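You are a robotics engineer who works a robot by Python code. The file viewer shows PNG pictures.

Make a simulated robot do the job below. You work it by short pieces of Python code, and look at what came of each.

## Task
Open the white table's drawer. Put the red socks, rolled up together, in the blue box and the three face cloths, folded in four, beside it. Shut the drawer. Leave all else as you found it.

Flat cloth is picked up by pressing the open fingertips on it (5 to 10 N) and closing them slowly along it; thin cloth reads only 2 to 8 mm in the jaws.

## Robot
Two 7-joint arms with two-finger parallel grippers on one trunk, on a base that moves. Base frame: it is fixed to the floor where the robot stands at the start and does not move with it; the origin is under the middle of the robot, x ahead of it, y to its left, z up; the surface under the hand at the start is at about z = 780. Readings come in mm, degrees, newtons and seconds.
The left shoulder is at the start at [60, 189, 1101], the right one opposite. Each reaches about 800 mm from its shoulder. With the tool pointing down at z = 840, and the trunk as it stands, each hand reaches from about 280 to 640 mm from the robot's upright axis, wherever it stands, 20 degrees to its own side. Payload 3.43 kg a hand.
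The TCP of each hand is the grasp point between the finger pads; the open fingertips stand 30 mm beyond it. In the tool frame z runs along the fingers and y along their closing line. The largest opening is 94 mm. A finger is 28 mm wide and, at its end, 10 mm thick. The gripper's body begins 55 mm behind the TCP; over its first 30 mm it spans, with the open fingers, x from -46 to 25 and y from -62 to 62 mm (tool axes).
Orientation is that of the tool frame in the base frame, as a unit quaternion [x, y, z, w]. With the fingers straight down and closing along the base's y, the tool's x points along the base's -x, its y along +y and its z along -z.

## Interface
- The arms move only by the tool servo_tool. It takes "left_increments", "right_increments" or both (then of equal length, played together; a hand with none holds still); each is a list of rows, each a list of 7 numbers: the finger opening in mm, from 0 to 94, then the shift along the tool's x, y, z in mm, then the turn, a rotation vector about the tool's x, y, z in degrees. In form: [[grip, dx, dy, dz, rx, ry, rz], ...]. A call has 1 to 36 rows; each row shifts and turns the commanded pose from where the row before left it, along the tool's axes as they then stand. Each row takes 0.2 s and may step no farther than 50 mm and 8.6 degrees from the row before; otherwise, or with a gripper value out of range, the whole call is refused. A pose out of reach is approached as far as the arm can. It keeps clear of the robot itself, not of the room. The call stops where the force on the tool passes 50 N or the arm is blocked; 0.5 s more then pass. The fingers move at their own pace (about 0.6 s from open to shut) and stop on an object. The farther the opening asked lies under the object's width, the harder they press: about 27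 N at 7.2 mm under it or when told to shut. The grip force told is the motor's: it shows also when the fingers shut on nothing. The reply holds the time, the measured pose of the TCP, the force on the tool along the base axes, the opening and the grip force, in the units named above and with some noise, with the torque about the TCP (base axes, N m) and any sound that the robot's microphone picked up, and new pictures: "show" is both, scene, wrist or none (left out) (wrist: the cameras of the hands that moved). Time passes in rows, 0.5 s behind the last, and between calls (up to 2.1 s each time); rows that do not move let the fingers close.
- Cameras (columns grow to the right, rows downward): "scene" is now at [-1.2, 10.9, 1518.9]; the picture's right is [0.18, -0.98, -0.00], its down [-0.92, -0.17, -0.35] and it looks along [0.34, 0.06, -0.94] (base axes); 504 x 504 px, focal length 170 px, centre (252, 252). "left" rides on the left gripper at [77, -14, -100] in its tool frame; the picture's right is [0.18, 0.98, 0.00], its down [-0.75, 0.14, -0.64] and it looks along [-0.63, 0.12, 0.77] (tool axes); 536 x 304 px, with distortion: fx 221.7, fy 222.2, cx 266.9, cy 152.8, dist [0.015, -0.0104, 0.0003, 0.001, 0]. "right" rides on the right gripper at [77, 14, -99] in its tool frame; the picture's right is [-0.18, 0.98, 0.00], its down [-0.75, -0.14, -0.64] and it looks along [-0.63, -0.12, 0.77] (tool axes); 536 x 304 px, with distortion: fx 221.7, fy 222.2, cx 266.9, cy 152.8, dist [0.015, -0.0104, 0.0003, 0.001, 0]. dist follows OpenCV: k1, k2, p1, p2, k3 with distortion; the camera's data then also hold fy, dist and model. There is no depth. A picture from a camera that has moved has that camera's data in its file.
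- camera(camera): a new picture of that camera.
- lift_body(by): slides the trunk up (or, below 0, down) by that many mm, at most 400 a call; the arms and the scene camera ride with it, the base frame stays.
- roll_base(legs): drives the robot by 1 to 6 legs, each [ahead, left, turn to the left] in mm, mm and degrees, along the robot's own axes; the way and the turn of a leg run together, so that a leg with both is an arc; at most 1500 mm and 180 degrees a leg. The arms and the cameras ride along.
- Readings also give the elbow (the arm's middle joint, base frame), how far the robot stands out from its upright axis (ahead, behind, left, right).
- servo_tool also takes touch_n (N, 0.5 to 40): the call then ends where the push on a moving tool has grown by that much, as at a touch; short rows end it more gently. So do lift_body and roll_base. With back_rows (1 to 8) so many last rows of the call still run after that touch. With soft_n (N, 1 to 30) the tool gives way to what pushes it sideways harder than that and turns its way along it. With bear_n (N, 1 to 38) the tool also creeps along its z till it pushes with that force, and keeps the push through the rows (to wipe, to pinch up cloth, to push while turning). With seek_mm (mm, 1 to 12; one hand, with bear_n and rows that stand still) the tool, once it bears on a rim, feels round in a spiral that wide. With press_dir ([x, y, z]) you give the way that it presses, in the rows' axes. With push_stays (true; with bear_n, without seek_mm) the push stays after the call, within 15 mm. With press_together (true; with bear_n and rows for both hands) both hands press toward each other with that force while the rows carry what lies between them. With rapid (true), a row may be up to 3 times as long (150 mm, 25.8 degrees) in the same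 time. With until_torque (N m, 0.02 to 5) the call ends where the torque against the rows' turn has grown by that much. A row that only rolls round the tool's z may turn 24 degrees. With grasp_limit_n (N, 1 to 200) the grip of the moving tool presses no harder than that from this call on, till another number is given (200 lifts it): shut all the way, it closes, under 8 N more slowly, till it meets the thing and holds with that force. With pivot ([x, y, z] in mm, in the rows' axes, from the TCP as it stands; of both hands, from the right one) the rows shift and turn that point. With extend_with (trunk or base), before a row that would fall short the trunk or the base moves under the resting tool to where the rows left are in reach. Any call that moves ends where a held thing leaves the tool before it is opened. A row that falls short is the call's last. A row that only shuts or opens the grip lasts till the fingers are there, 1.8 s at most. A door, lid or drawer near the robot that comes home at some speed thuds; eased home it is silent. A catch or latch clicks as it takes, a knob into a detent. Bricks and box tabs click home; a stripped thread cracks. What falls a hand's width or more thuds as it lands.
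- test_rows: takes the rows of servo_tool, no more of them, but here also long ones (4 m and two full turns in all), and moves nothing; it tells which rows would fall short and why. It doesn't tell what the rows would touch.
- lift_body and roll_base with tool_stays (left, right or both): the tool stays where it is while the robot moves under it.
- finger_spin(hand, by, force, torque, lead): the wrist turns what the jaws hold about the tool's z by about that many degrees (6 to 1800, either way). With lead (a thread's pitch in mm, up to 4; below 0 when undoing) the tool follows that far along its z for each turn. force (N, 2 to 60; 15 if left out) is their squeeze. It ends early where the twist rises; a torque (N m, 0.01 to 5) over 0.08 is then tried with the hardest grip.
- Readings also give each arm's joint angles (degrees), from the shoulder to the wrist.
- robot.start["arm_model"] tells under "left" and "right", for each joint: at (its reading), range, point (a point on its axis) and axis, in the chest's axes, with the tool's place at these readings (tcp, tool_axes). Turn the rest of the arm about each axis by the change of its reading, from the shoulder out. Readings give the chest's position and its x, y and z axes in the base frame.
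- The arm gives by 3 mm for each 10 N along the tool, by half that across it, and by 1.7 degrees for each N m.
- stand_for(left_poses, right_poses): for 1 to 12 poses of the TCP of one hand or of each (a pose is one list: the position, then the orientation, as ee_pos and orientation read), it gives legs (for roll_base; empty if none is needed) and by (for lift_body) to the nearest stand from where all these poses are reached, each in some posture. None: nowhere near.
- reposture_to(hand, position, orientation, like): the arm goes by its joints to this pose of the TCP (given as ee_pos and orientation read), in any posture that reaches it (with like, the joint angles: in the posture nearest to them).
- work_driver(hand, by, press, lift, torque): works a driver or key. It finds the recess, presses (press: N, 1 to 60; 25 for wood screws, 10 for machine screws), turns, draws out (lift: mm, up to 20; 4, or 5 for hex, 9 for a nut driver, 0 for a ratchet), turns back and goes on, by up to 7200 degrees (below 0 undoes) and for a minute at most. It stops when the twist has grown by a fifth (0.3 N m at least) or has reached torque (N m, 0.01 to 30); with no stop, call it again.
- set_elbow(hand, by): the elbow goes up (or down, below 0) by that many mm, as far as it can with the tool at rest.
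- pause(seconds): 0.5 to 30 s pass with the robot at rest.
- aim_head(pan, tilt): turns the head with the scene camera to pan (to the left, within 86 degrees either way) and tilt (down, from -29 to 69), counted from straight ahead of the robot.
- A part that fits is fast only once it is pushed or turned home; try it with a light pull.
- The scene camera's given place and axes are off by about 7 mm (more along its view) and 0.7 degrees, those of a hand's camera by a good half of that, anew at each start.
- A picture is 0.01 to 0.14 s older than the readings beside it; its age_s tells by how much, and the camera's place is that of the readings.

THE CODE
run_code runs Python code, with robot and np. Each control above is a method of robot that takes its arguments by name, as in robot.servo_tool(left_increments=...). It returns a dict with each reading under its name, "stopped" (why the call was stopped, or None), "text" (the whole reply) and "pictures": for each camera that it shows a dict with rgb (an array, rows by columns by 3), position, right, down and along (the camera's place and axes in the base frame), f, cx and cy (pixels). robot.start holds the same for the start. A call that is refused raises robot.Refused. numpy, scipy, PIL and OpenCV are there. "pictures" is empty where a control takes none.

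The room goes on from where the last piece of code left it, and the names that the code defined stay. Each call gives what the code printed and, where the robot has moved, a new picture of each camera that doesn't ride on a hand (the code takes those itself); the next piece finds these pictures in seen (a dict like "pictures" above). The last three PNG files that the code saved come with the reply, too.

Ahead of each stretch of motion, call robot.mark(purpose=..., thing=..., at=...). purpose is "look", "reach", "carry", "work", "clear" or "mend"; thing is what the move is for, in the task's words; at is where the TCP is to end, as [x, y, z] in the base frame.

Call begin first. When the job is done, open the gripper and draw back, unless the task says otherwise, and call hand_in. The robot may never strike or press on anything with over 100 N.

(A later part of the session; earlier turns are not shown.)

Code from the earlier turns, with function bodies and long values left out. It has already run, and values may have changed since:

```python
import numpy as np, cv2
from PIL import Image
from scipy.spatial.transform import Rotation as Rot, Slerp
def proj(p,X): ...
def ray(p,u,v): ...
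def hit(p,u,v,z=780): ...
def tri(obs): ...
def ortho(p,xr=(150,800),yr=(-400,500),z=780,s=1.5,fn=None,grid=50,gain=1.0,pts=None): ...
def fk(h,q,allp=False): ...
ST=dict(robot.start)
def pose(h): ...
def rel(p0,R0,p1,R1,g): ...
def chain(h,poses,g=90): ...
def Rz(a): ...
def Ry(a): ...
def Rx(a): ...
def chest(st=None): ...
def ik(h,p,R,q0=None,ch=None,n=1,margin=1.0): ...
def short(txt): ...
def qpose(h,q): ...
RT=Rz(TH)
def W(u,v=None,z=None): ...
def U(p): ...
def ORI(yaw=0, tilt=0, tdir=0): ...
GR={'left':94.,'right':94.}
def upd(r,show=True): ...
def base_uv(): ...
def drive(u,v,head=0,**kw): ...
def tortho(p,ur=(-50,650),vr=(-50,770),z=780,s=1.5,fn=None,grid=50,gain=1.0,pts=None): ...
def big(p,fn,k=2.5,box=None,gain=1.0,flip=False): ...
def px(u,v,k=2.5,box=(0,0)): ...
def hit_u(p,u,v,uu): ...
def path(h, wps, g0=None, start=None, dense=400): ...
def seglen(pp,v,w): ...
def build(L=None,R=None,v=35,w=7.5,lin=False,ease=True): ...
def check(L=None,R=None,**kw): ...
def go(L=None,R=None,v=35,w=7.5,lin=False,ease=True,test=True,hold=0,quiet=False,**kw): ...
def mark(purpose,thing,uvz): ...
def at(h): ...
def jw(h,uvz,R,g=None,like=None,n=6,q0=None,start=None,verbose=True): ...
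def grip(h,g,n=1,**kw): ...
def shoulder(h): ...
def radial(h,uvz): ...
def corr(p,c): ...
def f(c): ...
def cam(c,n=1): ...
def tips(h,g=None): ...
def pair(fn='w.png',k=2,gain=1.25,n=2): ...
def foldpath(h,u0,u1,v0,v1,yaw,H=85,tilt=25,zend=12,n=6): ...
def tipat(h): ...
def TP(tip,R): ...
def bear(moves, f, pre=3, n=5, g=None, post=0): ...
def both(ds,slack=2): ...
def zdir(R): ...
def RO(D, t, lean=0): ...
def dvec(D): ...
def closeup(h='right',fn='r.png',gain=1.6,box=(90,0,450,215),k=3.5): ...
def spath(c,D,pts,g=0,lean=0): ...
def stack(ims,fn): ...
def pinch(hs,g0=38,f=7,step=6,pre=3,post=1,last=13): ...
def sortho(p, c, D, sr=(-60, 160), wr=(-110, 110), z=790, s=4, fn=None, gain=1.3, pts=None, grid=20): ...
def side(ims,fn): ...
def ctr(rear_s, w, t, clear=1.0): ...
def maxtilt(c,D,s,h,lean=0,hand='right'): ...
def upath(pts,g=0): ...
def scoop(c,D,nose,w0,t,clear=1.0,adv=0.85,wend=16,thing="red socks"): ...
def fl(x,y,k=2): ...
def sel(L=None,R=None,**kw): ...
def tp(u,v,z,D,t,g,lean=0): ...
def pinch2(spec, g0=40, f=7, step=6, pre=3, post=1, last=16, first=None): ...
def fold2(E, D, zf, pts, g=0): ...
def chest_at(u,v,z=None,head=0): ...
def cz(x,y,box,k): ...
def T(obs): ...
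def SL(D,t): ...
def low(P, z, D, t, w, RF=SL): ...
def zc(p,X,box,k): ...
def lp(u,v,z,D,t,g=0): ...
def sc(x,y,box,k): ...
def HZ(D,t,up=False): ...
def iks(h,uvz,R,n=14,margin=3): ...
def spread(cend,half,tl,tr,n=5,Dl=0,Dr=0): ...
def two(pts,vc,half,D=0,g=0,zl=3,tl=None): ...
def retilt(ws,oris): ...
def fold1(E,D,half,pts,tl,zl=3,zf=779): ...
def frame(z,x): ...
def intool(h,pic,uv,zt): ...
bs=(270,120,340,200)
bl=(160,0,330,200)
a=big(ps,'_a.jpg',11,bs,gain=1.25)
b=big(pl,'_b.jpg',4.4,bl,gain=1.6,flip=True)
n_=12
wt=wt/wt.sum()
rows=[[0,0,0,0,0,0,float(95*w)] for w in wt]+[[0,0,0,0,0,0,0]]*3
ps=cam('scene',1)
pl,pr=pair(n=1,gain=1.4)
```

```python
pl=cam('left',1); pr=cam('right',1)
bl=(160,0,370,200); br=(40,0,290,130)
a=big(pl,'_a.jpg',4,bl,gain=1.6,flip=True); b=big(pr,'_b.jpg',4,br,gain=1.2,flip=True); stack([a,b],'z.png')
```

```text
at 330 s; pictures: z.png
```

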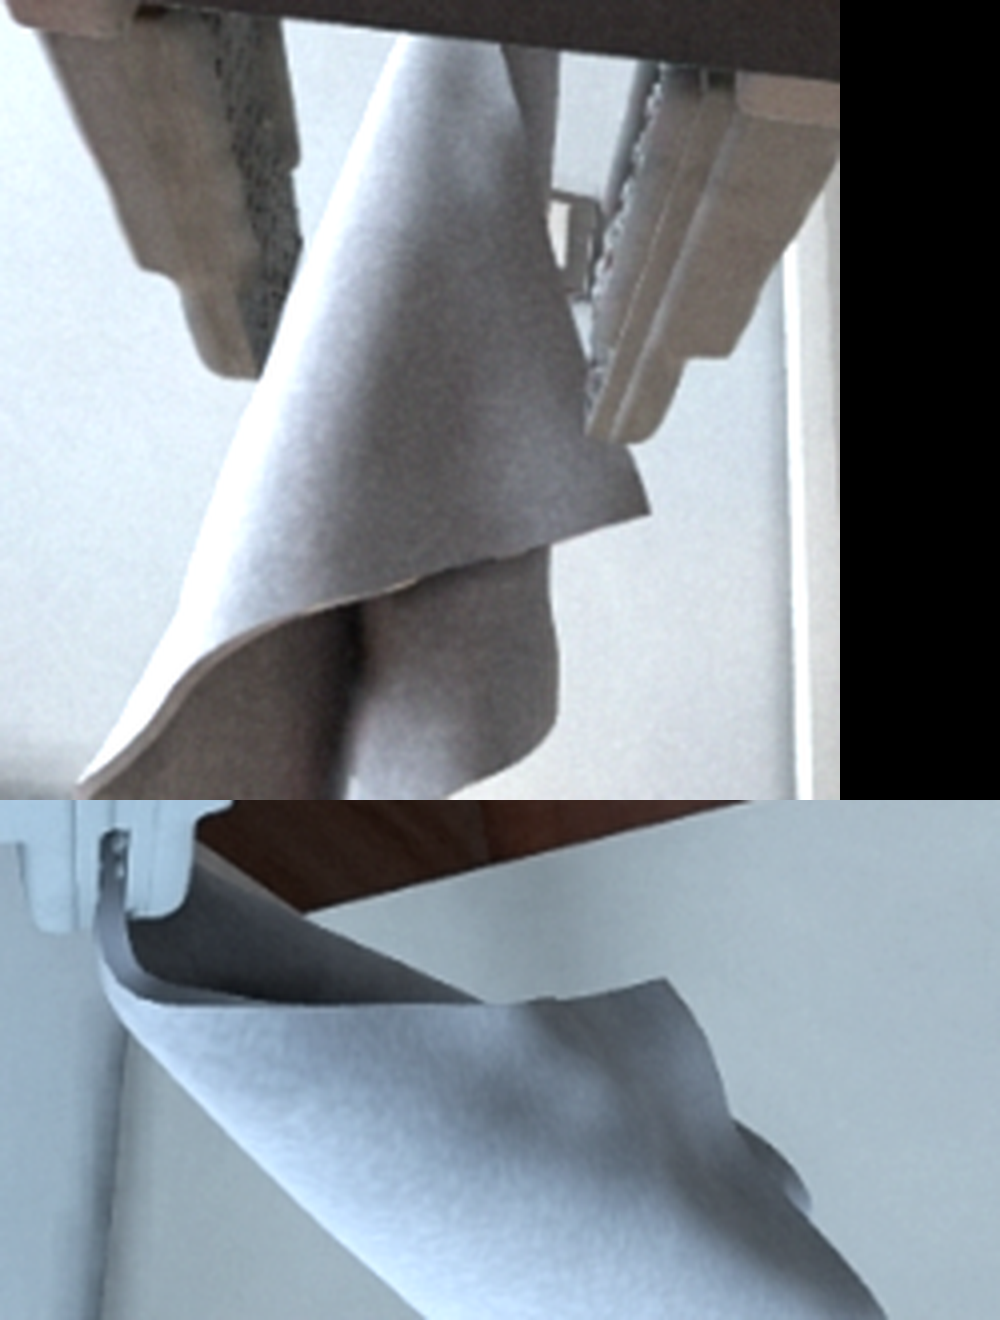

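```python
print('B',T([(pl,*cz(650,514,bl,4)),(pr,*cz(666,180,br,4))]))
def match(pa,uva,pb,curve):
    best=None
    for s in np.linspace(0,len(curve)-1,60):
        i=min(int(s),len(curve)-2); q=np.array(curve[i])*(1-(s-i))+np.array(curve[i+1])*(s-i)
        X,e=tri([(pa,*uva),(pb,*q)]); er=sum(np.linalg.norm(x) for x in e)
        if best is None or er<best[0]: best=(round(er,1),np.round(U(X),1),round(s,2))
    return best
cv=[cz(*q,bl,4) for q in((650,514),(550,543),(420,580),(290,612),(200,665),(80,785))]
for q in ((700,235),(722,300),(760,370),(830,450)): print(q,match(pr,cz(*q,br,4),pl,cv))
cv=[cz(*q,bl,4) for q in((650,514),(630,447),(588,380),(550,240),(525,130),(500,45))]
for q in ((610,192),(550,198),(480,204)): print('hem1',q,match(pr,cz(*q,br,4),pl,cv))
```

```text
B (array([229.9, 139.1, 938.2]), [[8.1, -1.2], [-0.2, 7.0]])
(700, 235) (np.float64(1.3), array([229.9, 160.5, 927. ]), np.float64(1.1))
(722, 300) (np.float64(1.0), array([231.1, 178.3, 918.5]), np.float64(1.69))
(760, 370) (np.float64(0.2), array([228.3, 195.1, 910.9]), np.float64(2.2))
(830, 450) (np.float64(1.3), array([219.1, 213.5, 903. ]), np.float64(2.8))
hem1 (610, 192) (np.float64(8.5), array([ 212.6,  196. , 1067.6]), np.float64(5.0))
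hem1 (550, 198) (np.float64(11.0), array([ 221.2,  196.5, 1073.5]), np.float64(5.0))
hem1 (480, 204) (np.float64(13.7), array([ 231.3,  196.9, 1080.6]), np.float64(5.0))
at 330 s; pictures: none, as the robot has not moved
```

```python
A0=tipat('right'); R0=pose('right')[1]; B0=np.array([230,140,930.])
qr0=np.array(ST['right_joint angles']); ql0=np.array(ST['left_joint angles'])
for tip in ((262,195),(262,280),(262,360),(200,360),(200,440),(150,420),(150,340)):
    tip=np.r_[tip,1158]; q=qr0; psi=None
    for ps_ in range(-20,70,5):
        R=Rz(-ps_)*R0; e,q1=ik('right',W(TP(tip,R)),R,q0=q,margin=3)
        if e<0.8: psi=ps_; q=q1
        elif psi is not None: break
    B=tip+Rz(-psi).apply(B0-A0); ql=ql0; Dm=None
    for Dd in range(-5,100,5):
        R=HZ(Dd,80); e,q1=ik('left',W(TP(B+dvec(Dd)*14+[0,0,20],R)),R,q0=ql,margin=3)
        if e<0.8: Dm=Dd; ql=q1
        elif Dm is not None: break
    print(tip[:2],'psi',psi,np.round(q).astype(int),'B',np.round(B),'Dmax',Dm,np.round(ql).astype(int))
```

```text
[262 195] psi 30 [-23  24  -4  89 -44  49 148] B [206. 163. 931.] Dmax 45 [-56  86  -2  36 104 -95 -59]
[262 280] psi 20 [-31  23   4  79 -42  50 144] B [212. 239. 931.] Dmax 60 [ -49   84   -1   37  109 -101  -56]
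[262 360] psi 10 [-37  29   1  73 -39  49 137] B [220. 311. 931.] Dmax 75 [ -41   88   -3   32  112 -108  -57]
[200 360] psi 10 [-42  18   6  85 -44  48 147] B [158. 311. 931.] Dmax 80 [ -45   74    6   48  121 -109  -43]
[200 440] psi 0 [-47  26   2  77 -40  48 139] B [167. 384. 931.] Dmax 90 [ -36   71    8   52  123 -109  -39]
[150 420] psi 5 [-52  17   6  86 -45  51 151] B [113. 367. 931.] Dmax 95 [ -40   66   12   58  132 -111  -31]
[150 340] psi 15 [-46  15  -2 100 -48  52 158] B [104. 294. 931.] Dmax 80 [ -50   67   11   57  128 -109  -34]
at 330 s; pictures: none, as the robot has not moved
```

```python
R1=Rz(-24)*R0*Rz(8); tipR=np.array([262,245,1158.])
Bp=tipR+Rz(-30).apply(B0-A0); print(Bp)
Dl=37; Rq=HZ(Dl,80)
wl=[(TP((122,190,948),HZ(14,79)),HZ(14,79),48),(TP(Bp-dvec(Dl)*62+[0,0,22],Rq),Rq,44)]
wr=[(TP((tipR+A0)/2,Rz(-12)*R0*Rz(4)),Rz(-12)*R0*Rz(4),0),(TP(tipR,R1),R1,0)]
if sel(L=wl,R=wr,v=10,w=4.5):
    mark('reach','grey face cloth',wl[-1][0]); go(L=wl,R=wr,v=10,w=4.5,hold=4)
    pl,pr=pair(n=1,gain=1.4)
```

```text
[205.80761955 212.84577933 930.57851209]
12 rows: every row is in reach
t 335.4 stopped: None
  left uvz [132.5 157.8 956.8] zdir [ 0.79  0.59 -0.17] open 44.9 gf 0.1 F [0.  1.  0.5] q [-62, 63, 14, 63, 103, -89, -40]
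  right uvz [ 242.5  251.7 1180.4] zdir [ 0.64 -0.25 -0.72] open 2.7 gf 27.4 F [-0.  -0.6 -0.9] q [-28, 21, 5, 81, -43, 50, 153]
   {"left joints allow a turn about the tool's z of": [130.0, -220.0], "right joints allow a turn about the tool's z of": [20.0, -320.0]}
at 336 s; pictures: scene, w.png
```

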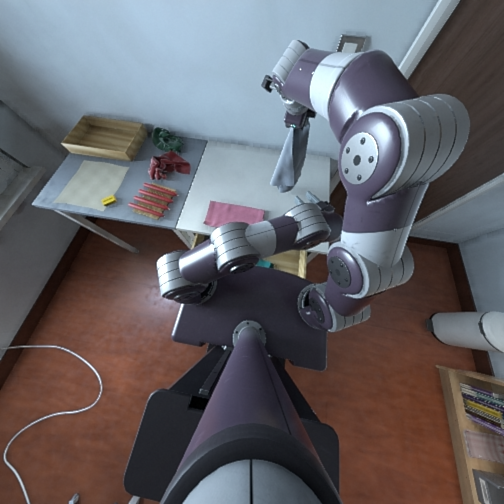

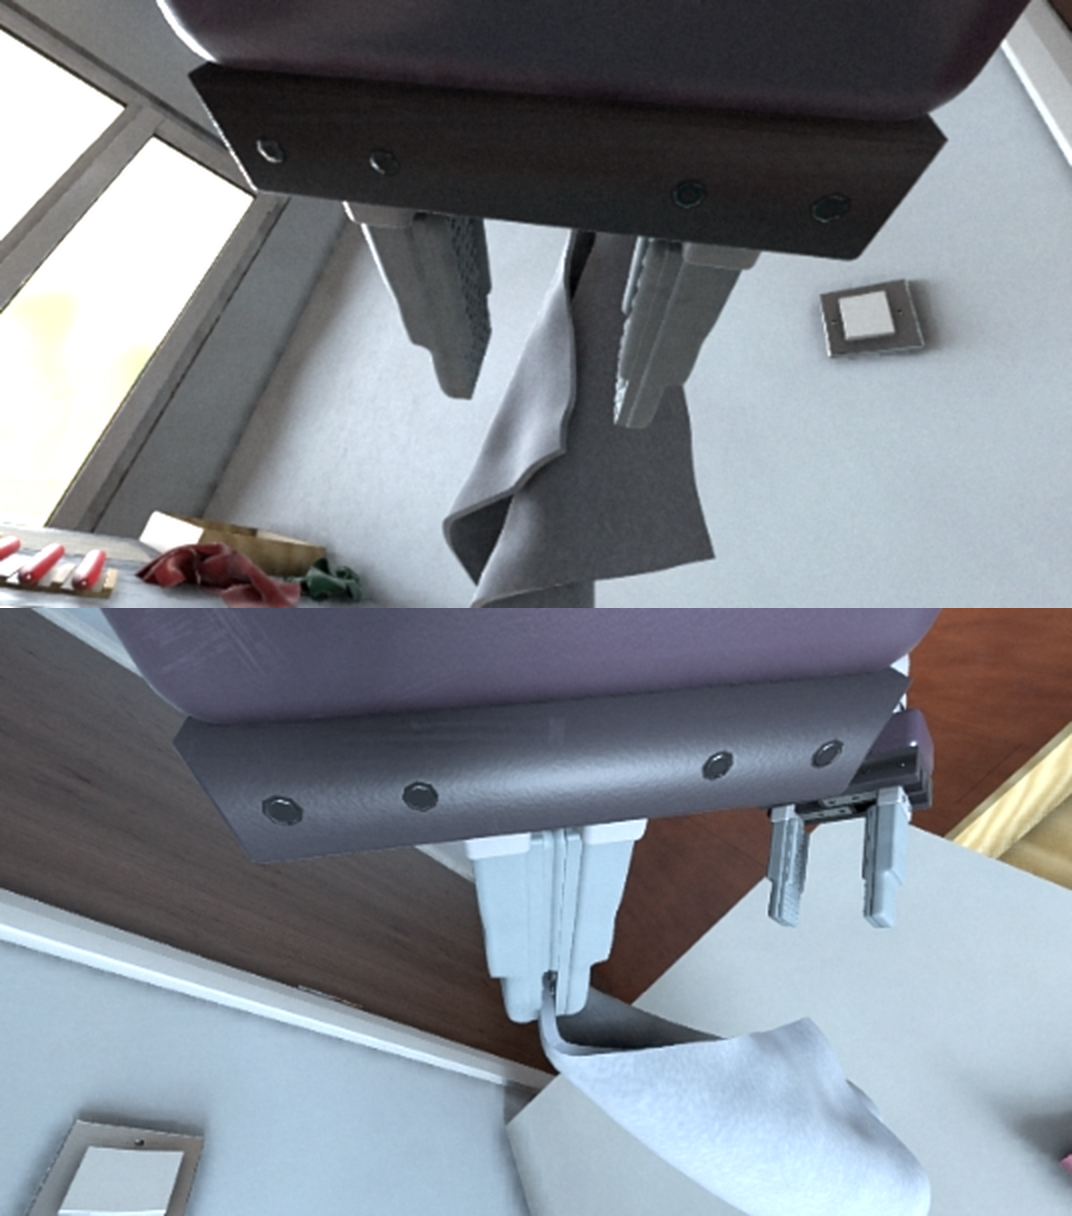

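```python
pl=cam('left',1); pr=cam('right',1)
bl=(160,0,370,200); br=(40,0,290,200)
a=big(pl,'_a.jpg',4,bl,gain=1.6,flip=True); b=big(pr,'_b.jpg',4,br,gain=1.0,flip=True); side([a,b],'z.png')
for X in tips('left'): print(np.round(X),zc(pr,X,br,4),zc(pl,X,bl,4))
```

```text
[172. 159. 965.] [561. 169.] [560. 278.]
[145. 195. 965.] [715. 167.] [311. 240.]
[168. 156. 938.] [592. 191.] [546. 427.]
[141. 192. 938.] [740. 191.] [266. 378.]
at 337 s; pictures: z.png
```

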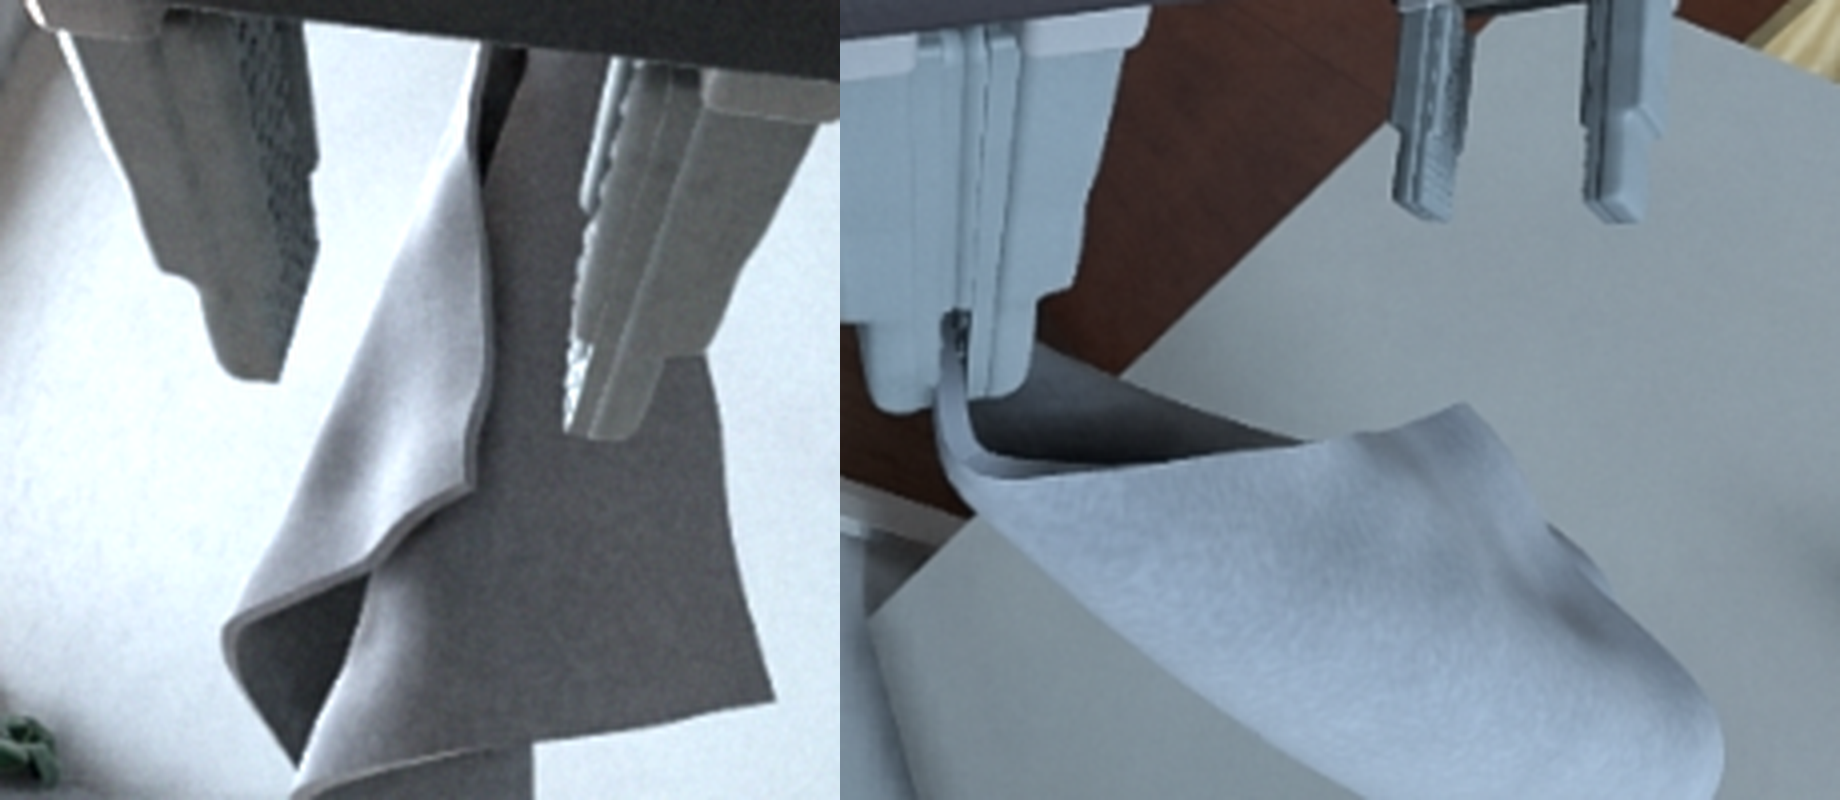

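```python
B,e=T([(pl,*cz(471-11,487-3,bl,4)),(pr,*cz(627-25,403-31,br,4))]); print(B,e)
cv=[cz(q[0]-11,q[1]-3,bl,4) for q in((471,487),(470,440),(485,390),(488,300),(480,190),(470,140),(485,45))]
for q in ((1420,422),(1360,434),(1300,443)): print('hem1',match(pr,cz(q[0]-840-25,q[1]-31,br,4),pl,cv))
cv=[cz(q[0]-11,q[1]-3,bl,4) for q in((471,487),(420,515),(375,560),(240,620))]
for q in ((1500,440),(1535,510),(1600,590)): print('bottom',match(pr,cz(q[0]-840-25,q[1]-31,br,4),pl,cv))
p,R=pose('left'); print('B in tool',np.round(R.inv().apply(W(B)-p),1))
```

```text
[213.3 207.5 940.8] [[1.0, -0.2], [0.8, 0.2]]
hem1 (np.float64(0.2), array([226.2, 216.6, 969.4]), np.float64(2.03))
hem1 (np.float64(0.0), array([ 236.1,  234.4, 1024.4]), np.float64(3.66))
hem1 (np.float64(0.0), array([ 241.4,  251. , 1071.8]), np.float64(5.19))
bottom (np.float64(0.2), array([214.5, 221. , 934.6]), np.float64(1.02))
bottom (np.float64(0.2), array([223.1, 239.8, 925.9]), np.float64(1.98))
bottom (np.float64(0.0), array([226.9, 264.4, 917.9]), np.float64(2.49))
B in tool [-0.5 -8.7 95.8]
at 337 s; pictures: none, as the robot has not moved
```

```python
Rq=HZ(44,73); zd=(RT.inv()*Rq).apply([0,0,1]); H=np.array([220,212,956.])
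tipg=H+15*zd+3*dvec(134)
wl=[(TP(tipg-32*zd,HZ(42,75)),HZ(42,75),38),(TP(tipg,Rq),Rq,34)]
if sel(L=wl,v=15):
    mark('reach','grey face cloth',wl[-1][0]); go(L=wl,v=15)
    pl=cam('left',1); pr=cam('right',1)
    a=big(pl,'_a.jpg',4,bl,gain=1.6,flip=True); b=big(pr,'_b.jpg',4,br,gain=1.0,flip=True); side([a,b],'z.png')
```

```text
8 rows: every row is in reach
t 339.5 stopped: None
  left uvz [207.4 204.  960.3] zdir [ 0.68  0.67 -0.29] open 33.7 gf 0.0 F [-0.1  1.   0.2] q [-51, 66, 9, 56, 107, -83, -49]
  right uvz [ 242.2  251.8 1180.5] zdir [ 0.64 -0.25 -0.72] open 2.7 gf 26.5 F [ 0.2 -0.6 -1.2] q [-28, 21, 5, 82, -43, 50, 154]
   {"left joints allow a turn about the tool's z of": [120.0, -230.0]}
at 340 s; pictures: scene, z.png
```

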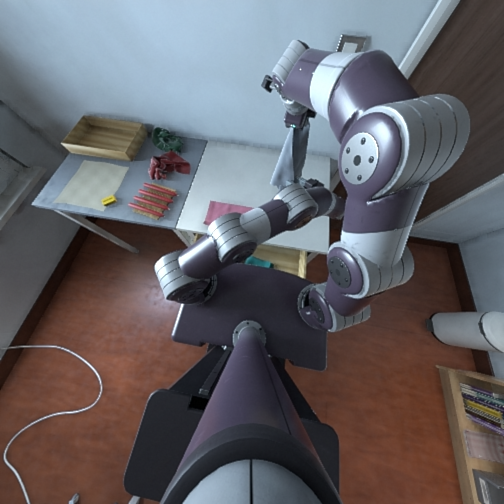

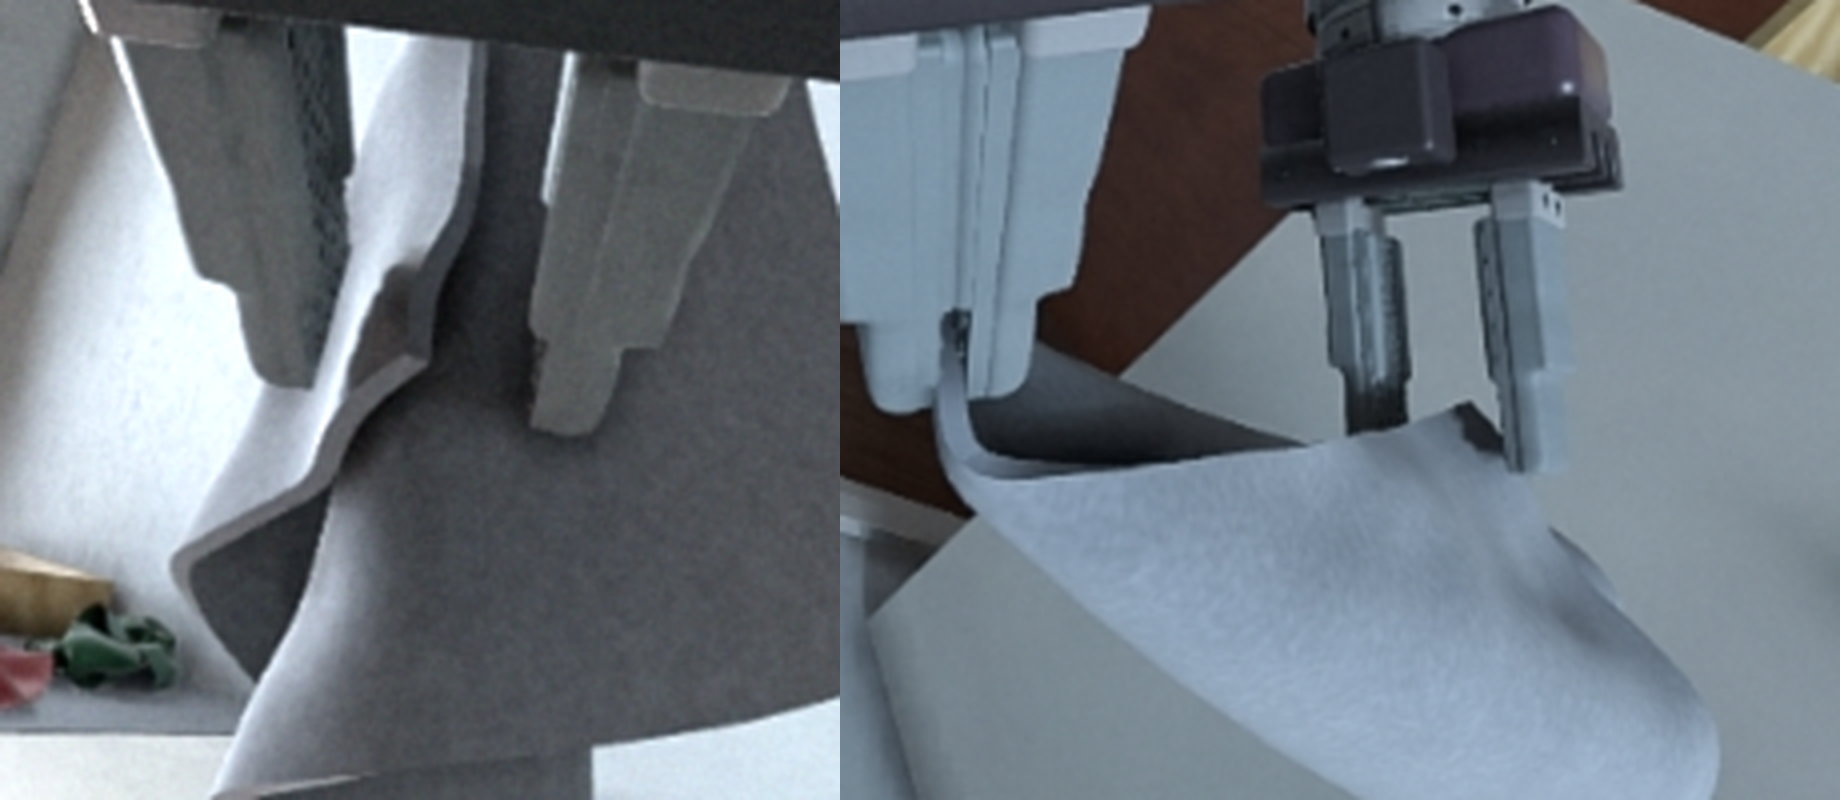

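```python
r=robot.servo_tool(left_increments=[[16,0,0,1,0,0,0],[0,0,0,0,0,0,0],[0,0,0,0,0,0,0]]); GR['left']=0; upd(r)
pl=cam('left',1); pr=cam('right',1)
a=big(pl,'_a.jpg',4,bl,gain=1.6,flip=True); b=big(pr,'_b.jpg',4,br,gain=1.0,flip=True); side([a,b],'z.png')
print(tipat('left'),tipat('right'),np.linalg.norm(tipat('left')-tipat('right')))
def spread2(cend,half,RLe,RRe,n=6,bulge=20,dip=4):
    a,b=tipat('left'),tipat('right'); c0=(a+b)/2; d0=(a-b)/2; r0=np.linalg.norm(d0)
    ax=np.cross(d0/r0,[0,1,0]); ang=np.arctan2(np.linalg.norm(ax),d0[1]/r0); ax/=np.linalg.norm(ax)
    sl=Slerp([0,1],Rot.concatenate([pose('left')[1],RLe])); sr=Slerp([0,1],Rot.concatenate([pose('right')[1],RRe]))
    L=[];Rr=[]
    for s in np.linspace(0,1,n+1)[1:]:
        d=Rot.from_rotvec(ax*ang*s).apply(d0/r0)*(r0+(half-r0)*s-dip*np.sin(np.pi*s)); c=c0+(np.array(cend,float)-c0)*s
        c[2]+=bulge*np.sin(np.pi*s)
        L.append((TP(c+d,sl(s)),sl(s),0)); Rr.append((TP(c-d,sr(s)),sr(s),0))
    return L,Rr
def twoG(pts,vc,half,D=0,tr=None,zl=3):
    L=[];Rr=[]; side_=dvec(D+90)
    for i,q in enumerate(pts):
        u,z,t=q[:3]; gg=q[3] if len(q)>3 else 0
        c=np.array([u,(vc[i] if hasattr(vc,'__len__') else vc),z],float)
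        a,b=SL(D,t),SL(D,tr[i])
        L.append((TP(c+side_*half+[0,0,zl],a),a,gg)); Rr.append((TP(c-side_*half,b),b,gg))
    return L,Rr
wl,wr=spread2((140,165,1090),117,SL(0,62),SL(0,24))
print([np.round(w[0]).tolist() for w in wl]); print([np.round(w[0]).tolist() for w in wr])
l2,r2=twoG([(50,1062,61),(136,978,55),(192,924,52),(130,880,50),(60,800,45)],165,121,tr=[14,16,18,15,11])
sel(L=wl+l2,R=wr+r2,v=25)
```

```text
t 345.5 stopped: None
  left uvz [208.3 204.9 960.5] zdir [ 0.68  0.67 -0.3 ] open 3.1 gf 21.8 F [0.4 0.9 0.7] q [-51, 65, 9, 56, 107, -83, -49]
  right uvz [ 242.3  251.9 1180.4] zdir [ 0.64 -0.25 -0.72] open 2.7 gf 27.1 F [ 0.  -0.7 -1.2] q [-28, 21, 5, 82, -43, 50, 154]
   {"left joints allow a turn about the tool's z of": [120.0, -230.0]}
[228.74138382 224.92632536 951.56935175] [ 261.65395861  244.48170049 1158.68761075] 210.62673971737314
[[188.0, 225.0, 976.0], [170.0, 245.0, 997.0], [153.0, 262.0, 1021.0], [138.0, 275.0, 1047.0], [125.0, 283.0, 1075.0], [114.0, 282.0, 1104.0]]
[[225.0, 210.0, 1196.0], [208.0, 169.0, 1202.0], [189.0, 131.0, 1196.0], [169.0, 97.0, 1179.0], [149.0, 69.0, 1151.0], [128.0, 48.0, 1117.0]]
35 rows: every row is in reach
at 347 s; pictures: scene, z.png
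```

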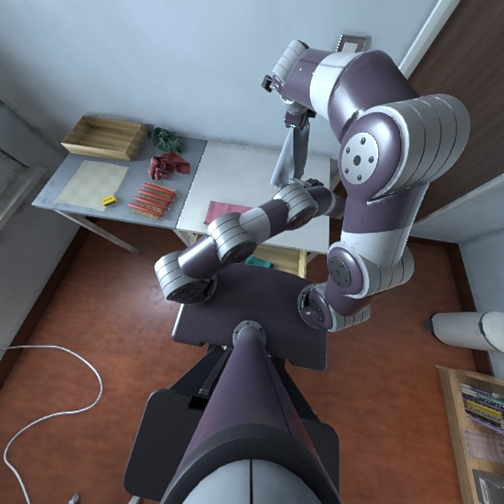

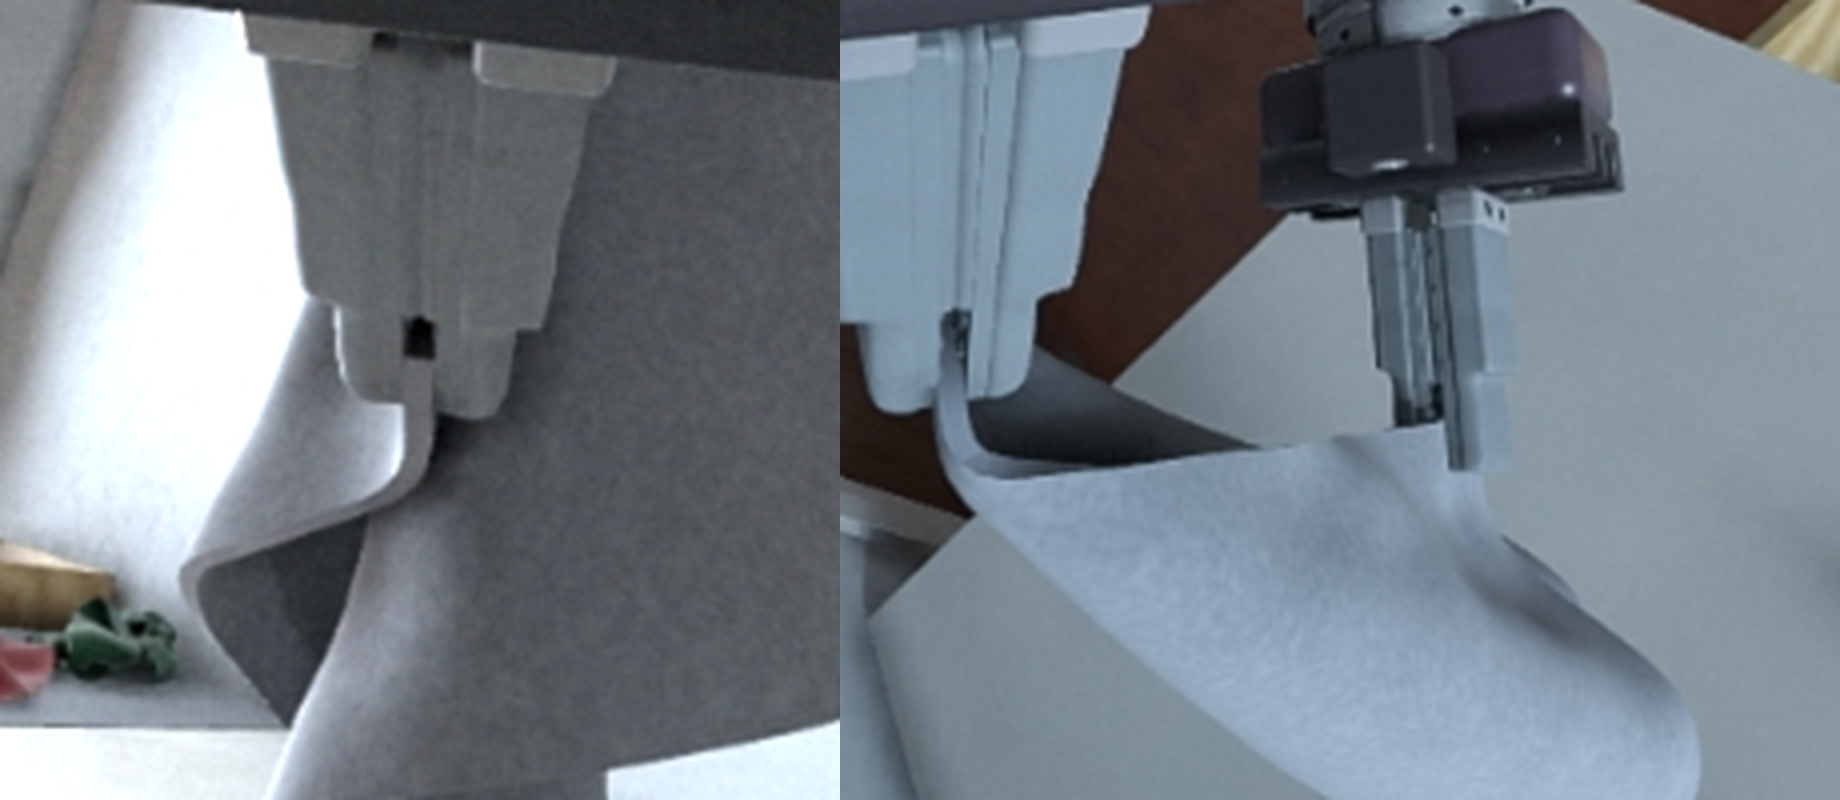

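```python
wl,wr=spread2((120,165,1088),118,SL(0,62),SL(0,22))
mark('work','grey face cloth',wr[-1][0]); go(L=wl,R=wr,v=22)
ps=cam('scene',1); big(ps,'s.png',6,(200,90,400,260),gain=1.1)
pl,pr=pair(n=1,gain=1.2)
```

```text
t 351.3 stopped: None
  left uvz [  93.1  283.4 1101.5] zdir [ 0.89 -0.01 -0.46] open 3.1 gf 22.0 F [-1.3  0.7 -0.7] q [-48, 4, 12, 130, 71, -44, -127]
  right uvz [ 108.4   47.2 1116. ] zdir [ 0.37 -0.01 -0.93] open 2.7 gf 27.2 F [ 0.1  0.3 -0.6] q [11, -2, 10, 111, 6, 39, 75]
   {"left joints allow a turn about the tool's z of": [40.0, -310.0], "right joints allow a turn about the tool's z of": [90.0, -240.0]}
at 353 s; pictures: scene, s.png, w.png
```

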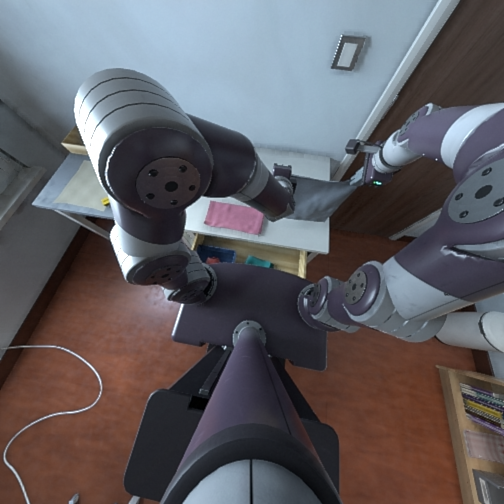

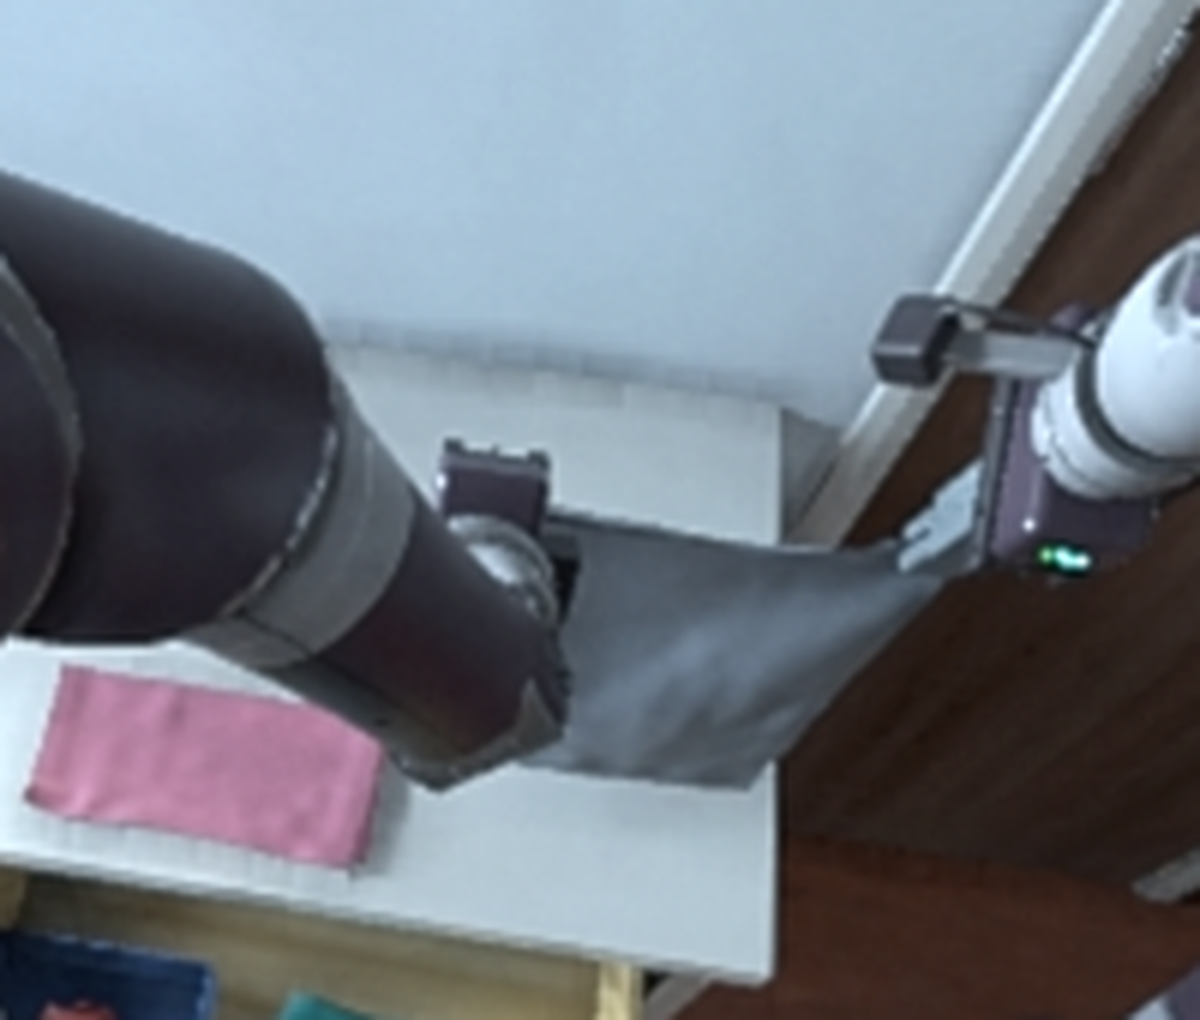

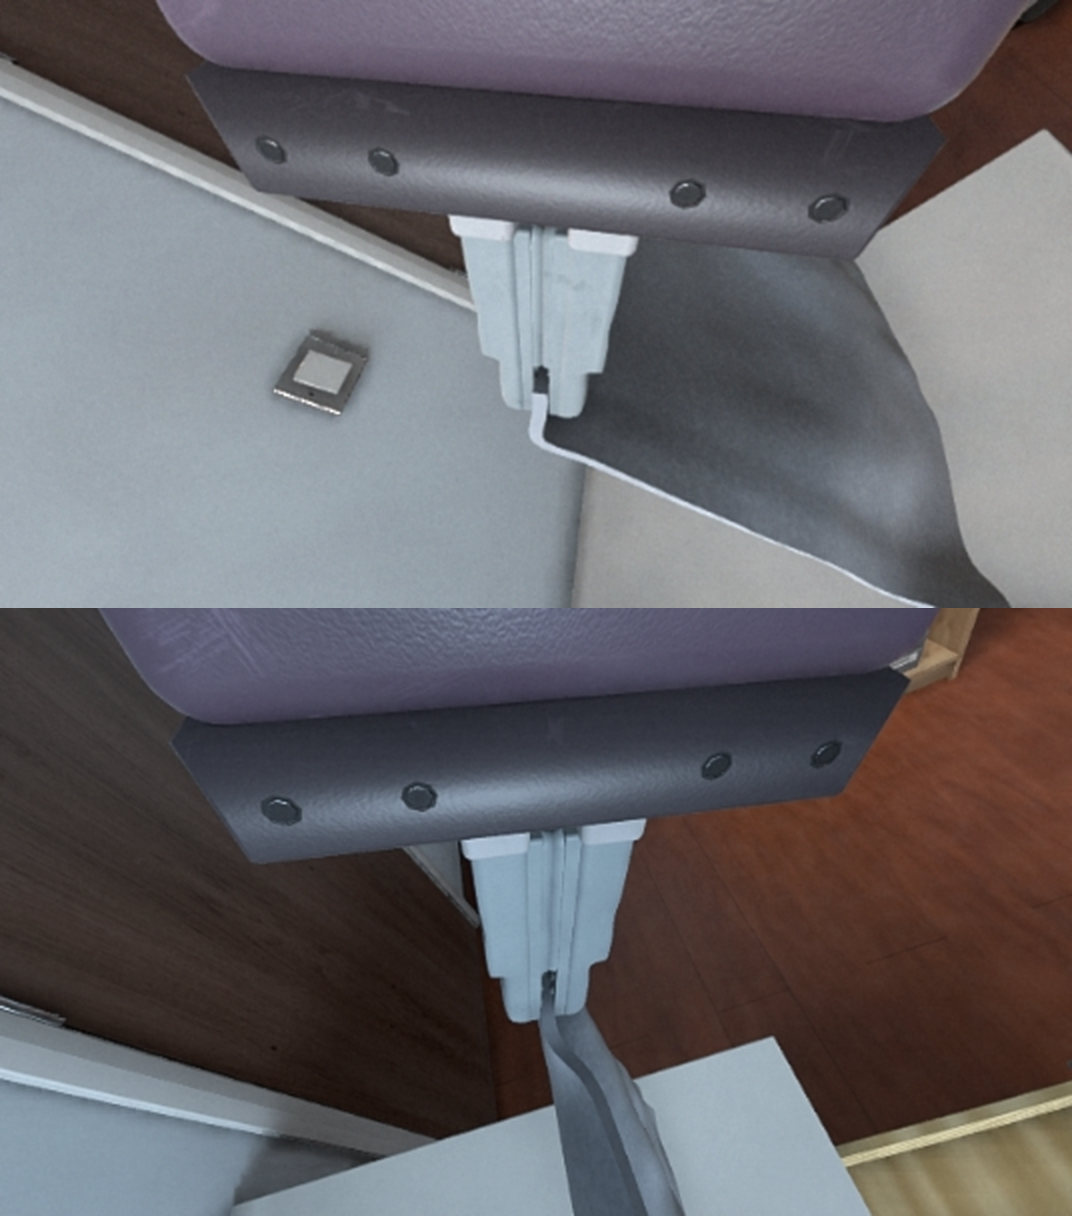

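```python
wl,wr=twoG([(54,1078,62),(50,1060,61),(84,1028,58),(138,977,55),(194,924,52)],160,121,tr=[15,14,14,16,18],zl=2)
if sel(L=wl,R=wr,v=20):
    mark('work','grey face cloth',wr[-1][0]); go(L=wl[:2],R=wr[:2],v=16,quiet=True); go(L=wl[2:],R=wr[2:],v=24)
    ps=cam('scene',2); pl,pr=pair(n=2,gain=1.2)
    a=tortho(pl,(-10,240),(-20,360),782,3,'_a.jpg',grid=20,gain=1.3); b=tortho(pr,(-10,240),(-20,360),782,3,'_b.jpg',grid=20,gain=1.3)
    stack([Image.open('_a.jpg'),Image.open('_b.jpg')],'o.png'); tortho(ps,(-10,240),(-20,360),782,3,'s.png',grid=20,gain=1.1)
```

```text
16 rows: every row is in reach
t 359.1 stopped: None
  left uvz [171.2 280.4 945. ] zdir [ 0.79  0.   -0.61] open 3.1 gf 22.1 F [-1.1 -1.9 -0.9] q [-37, 29, 22, 110, 50, -38, -109]
  right uvz [184.9  38.7 950.8] zdir [ 0.3   0.01 -0.95] open 2.7 gf 27.1 F [ 0.3  3.3 -0.1] q [10, 25, 18, 98, 9, 21, 72]
   {"left joints allow a turn about the tool's z of": [60.0, -320.0], "right joints allow a turn about the tool's z of": [100.0, -240.0]}
at 359 s; pictures: scene, w.png, o.png, s.png
```

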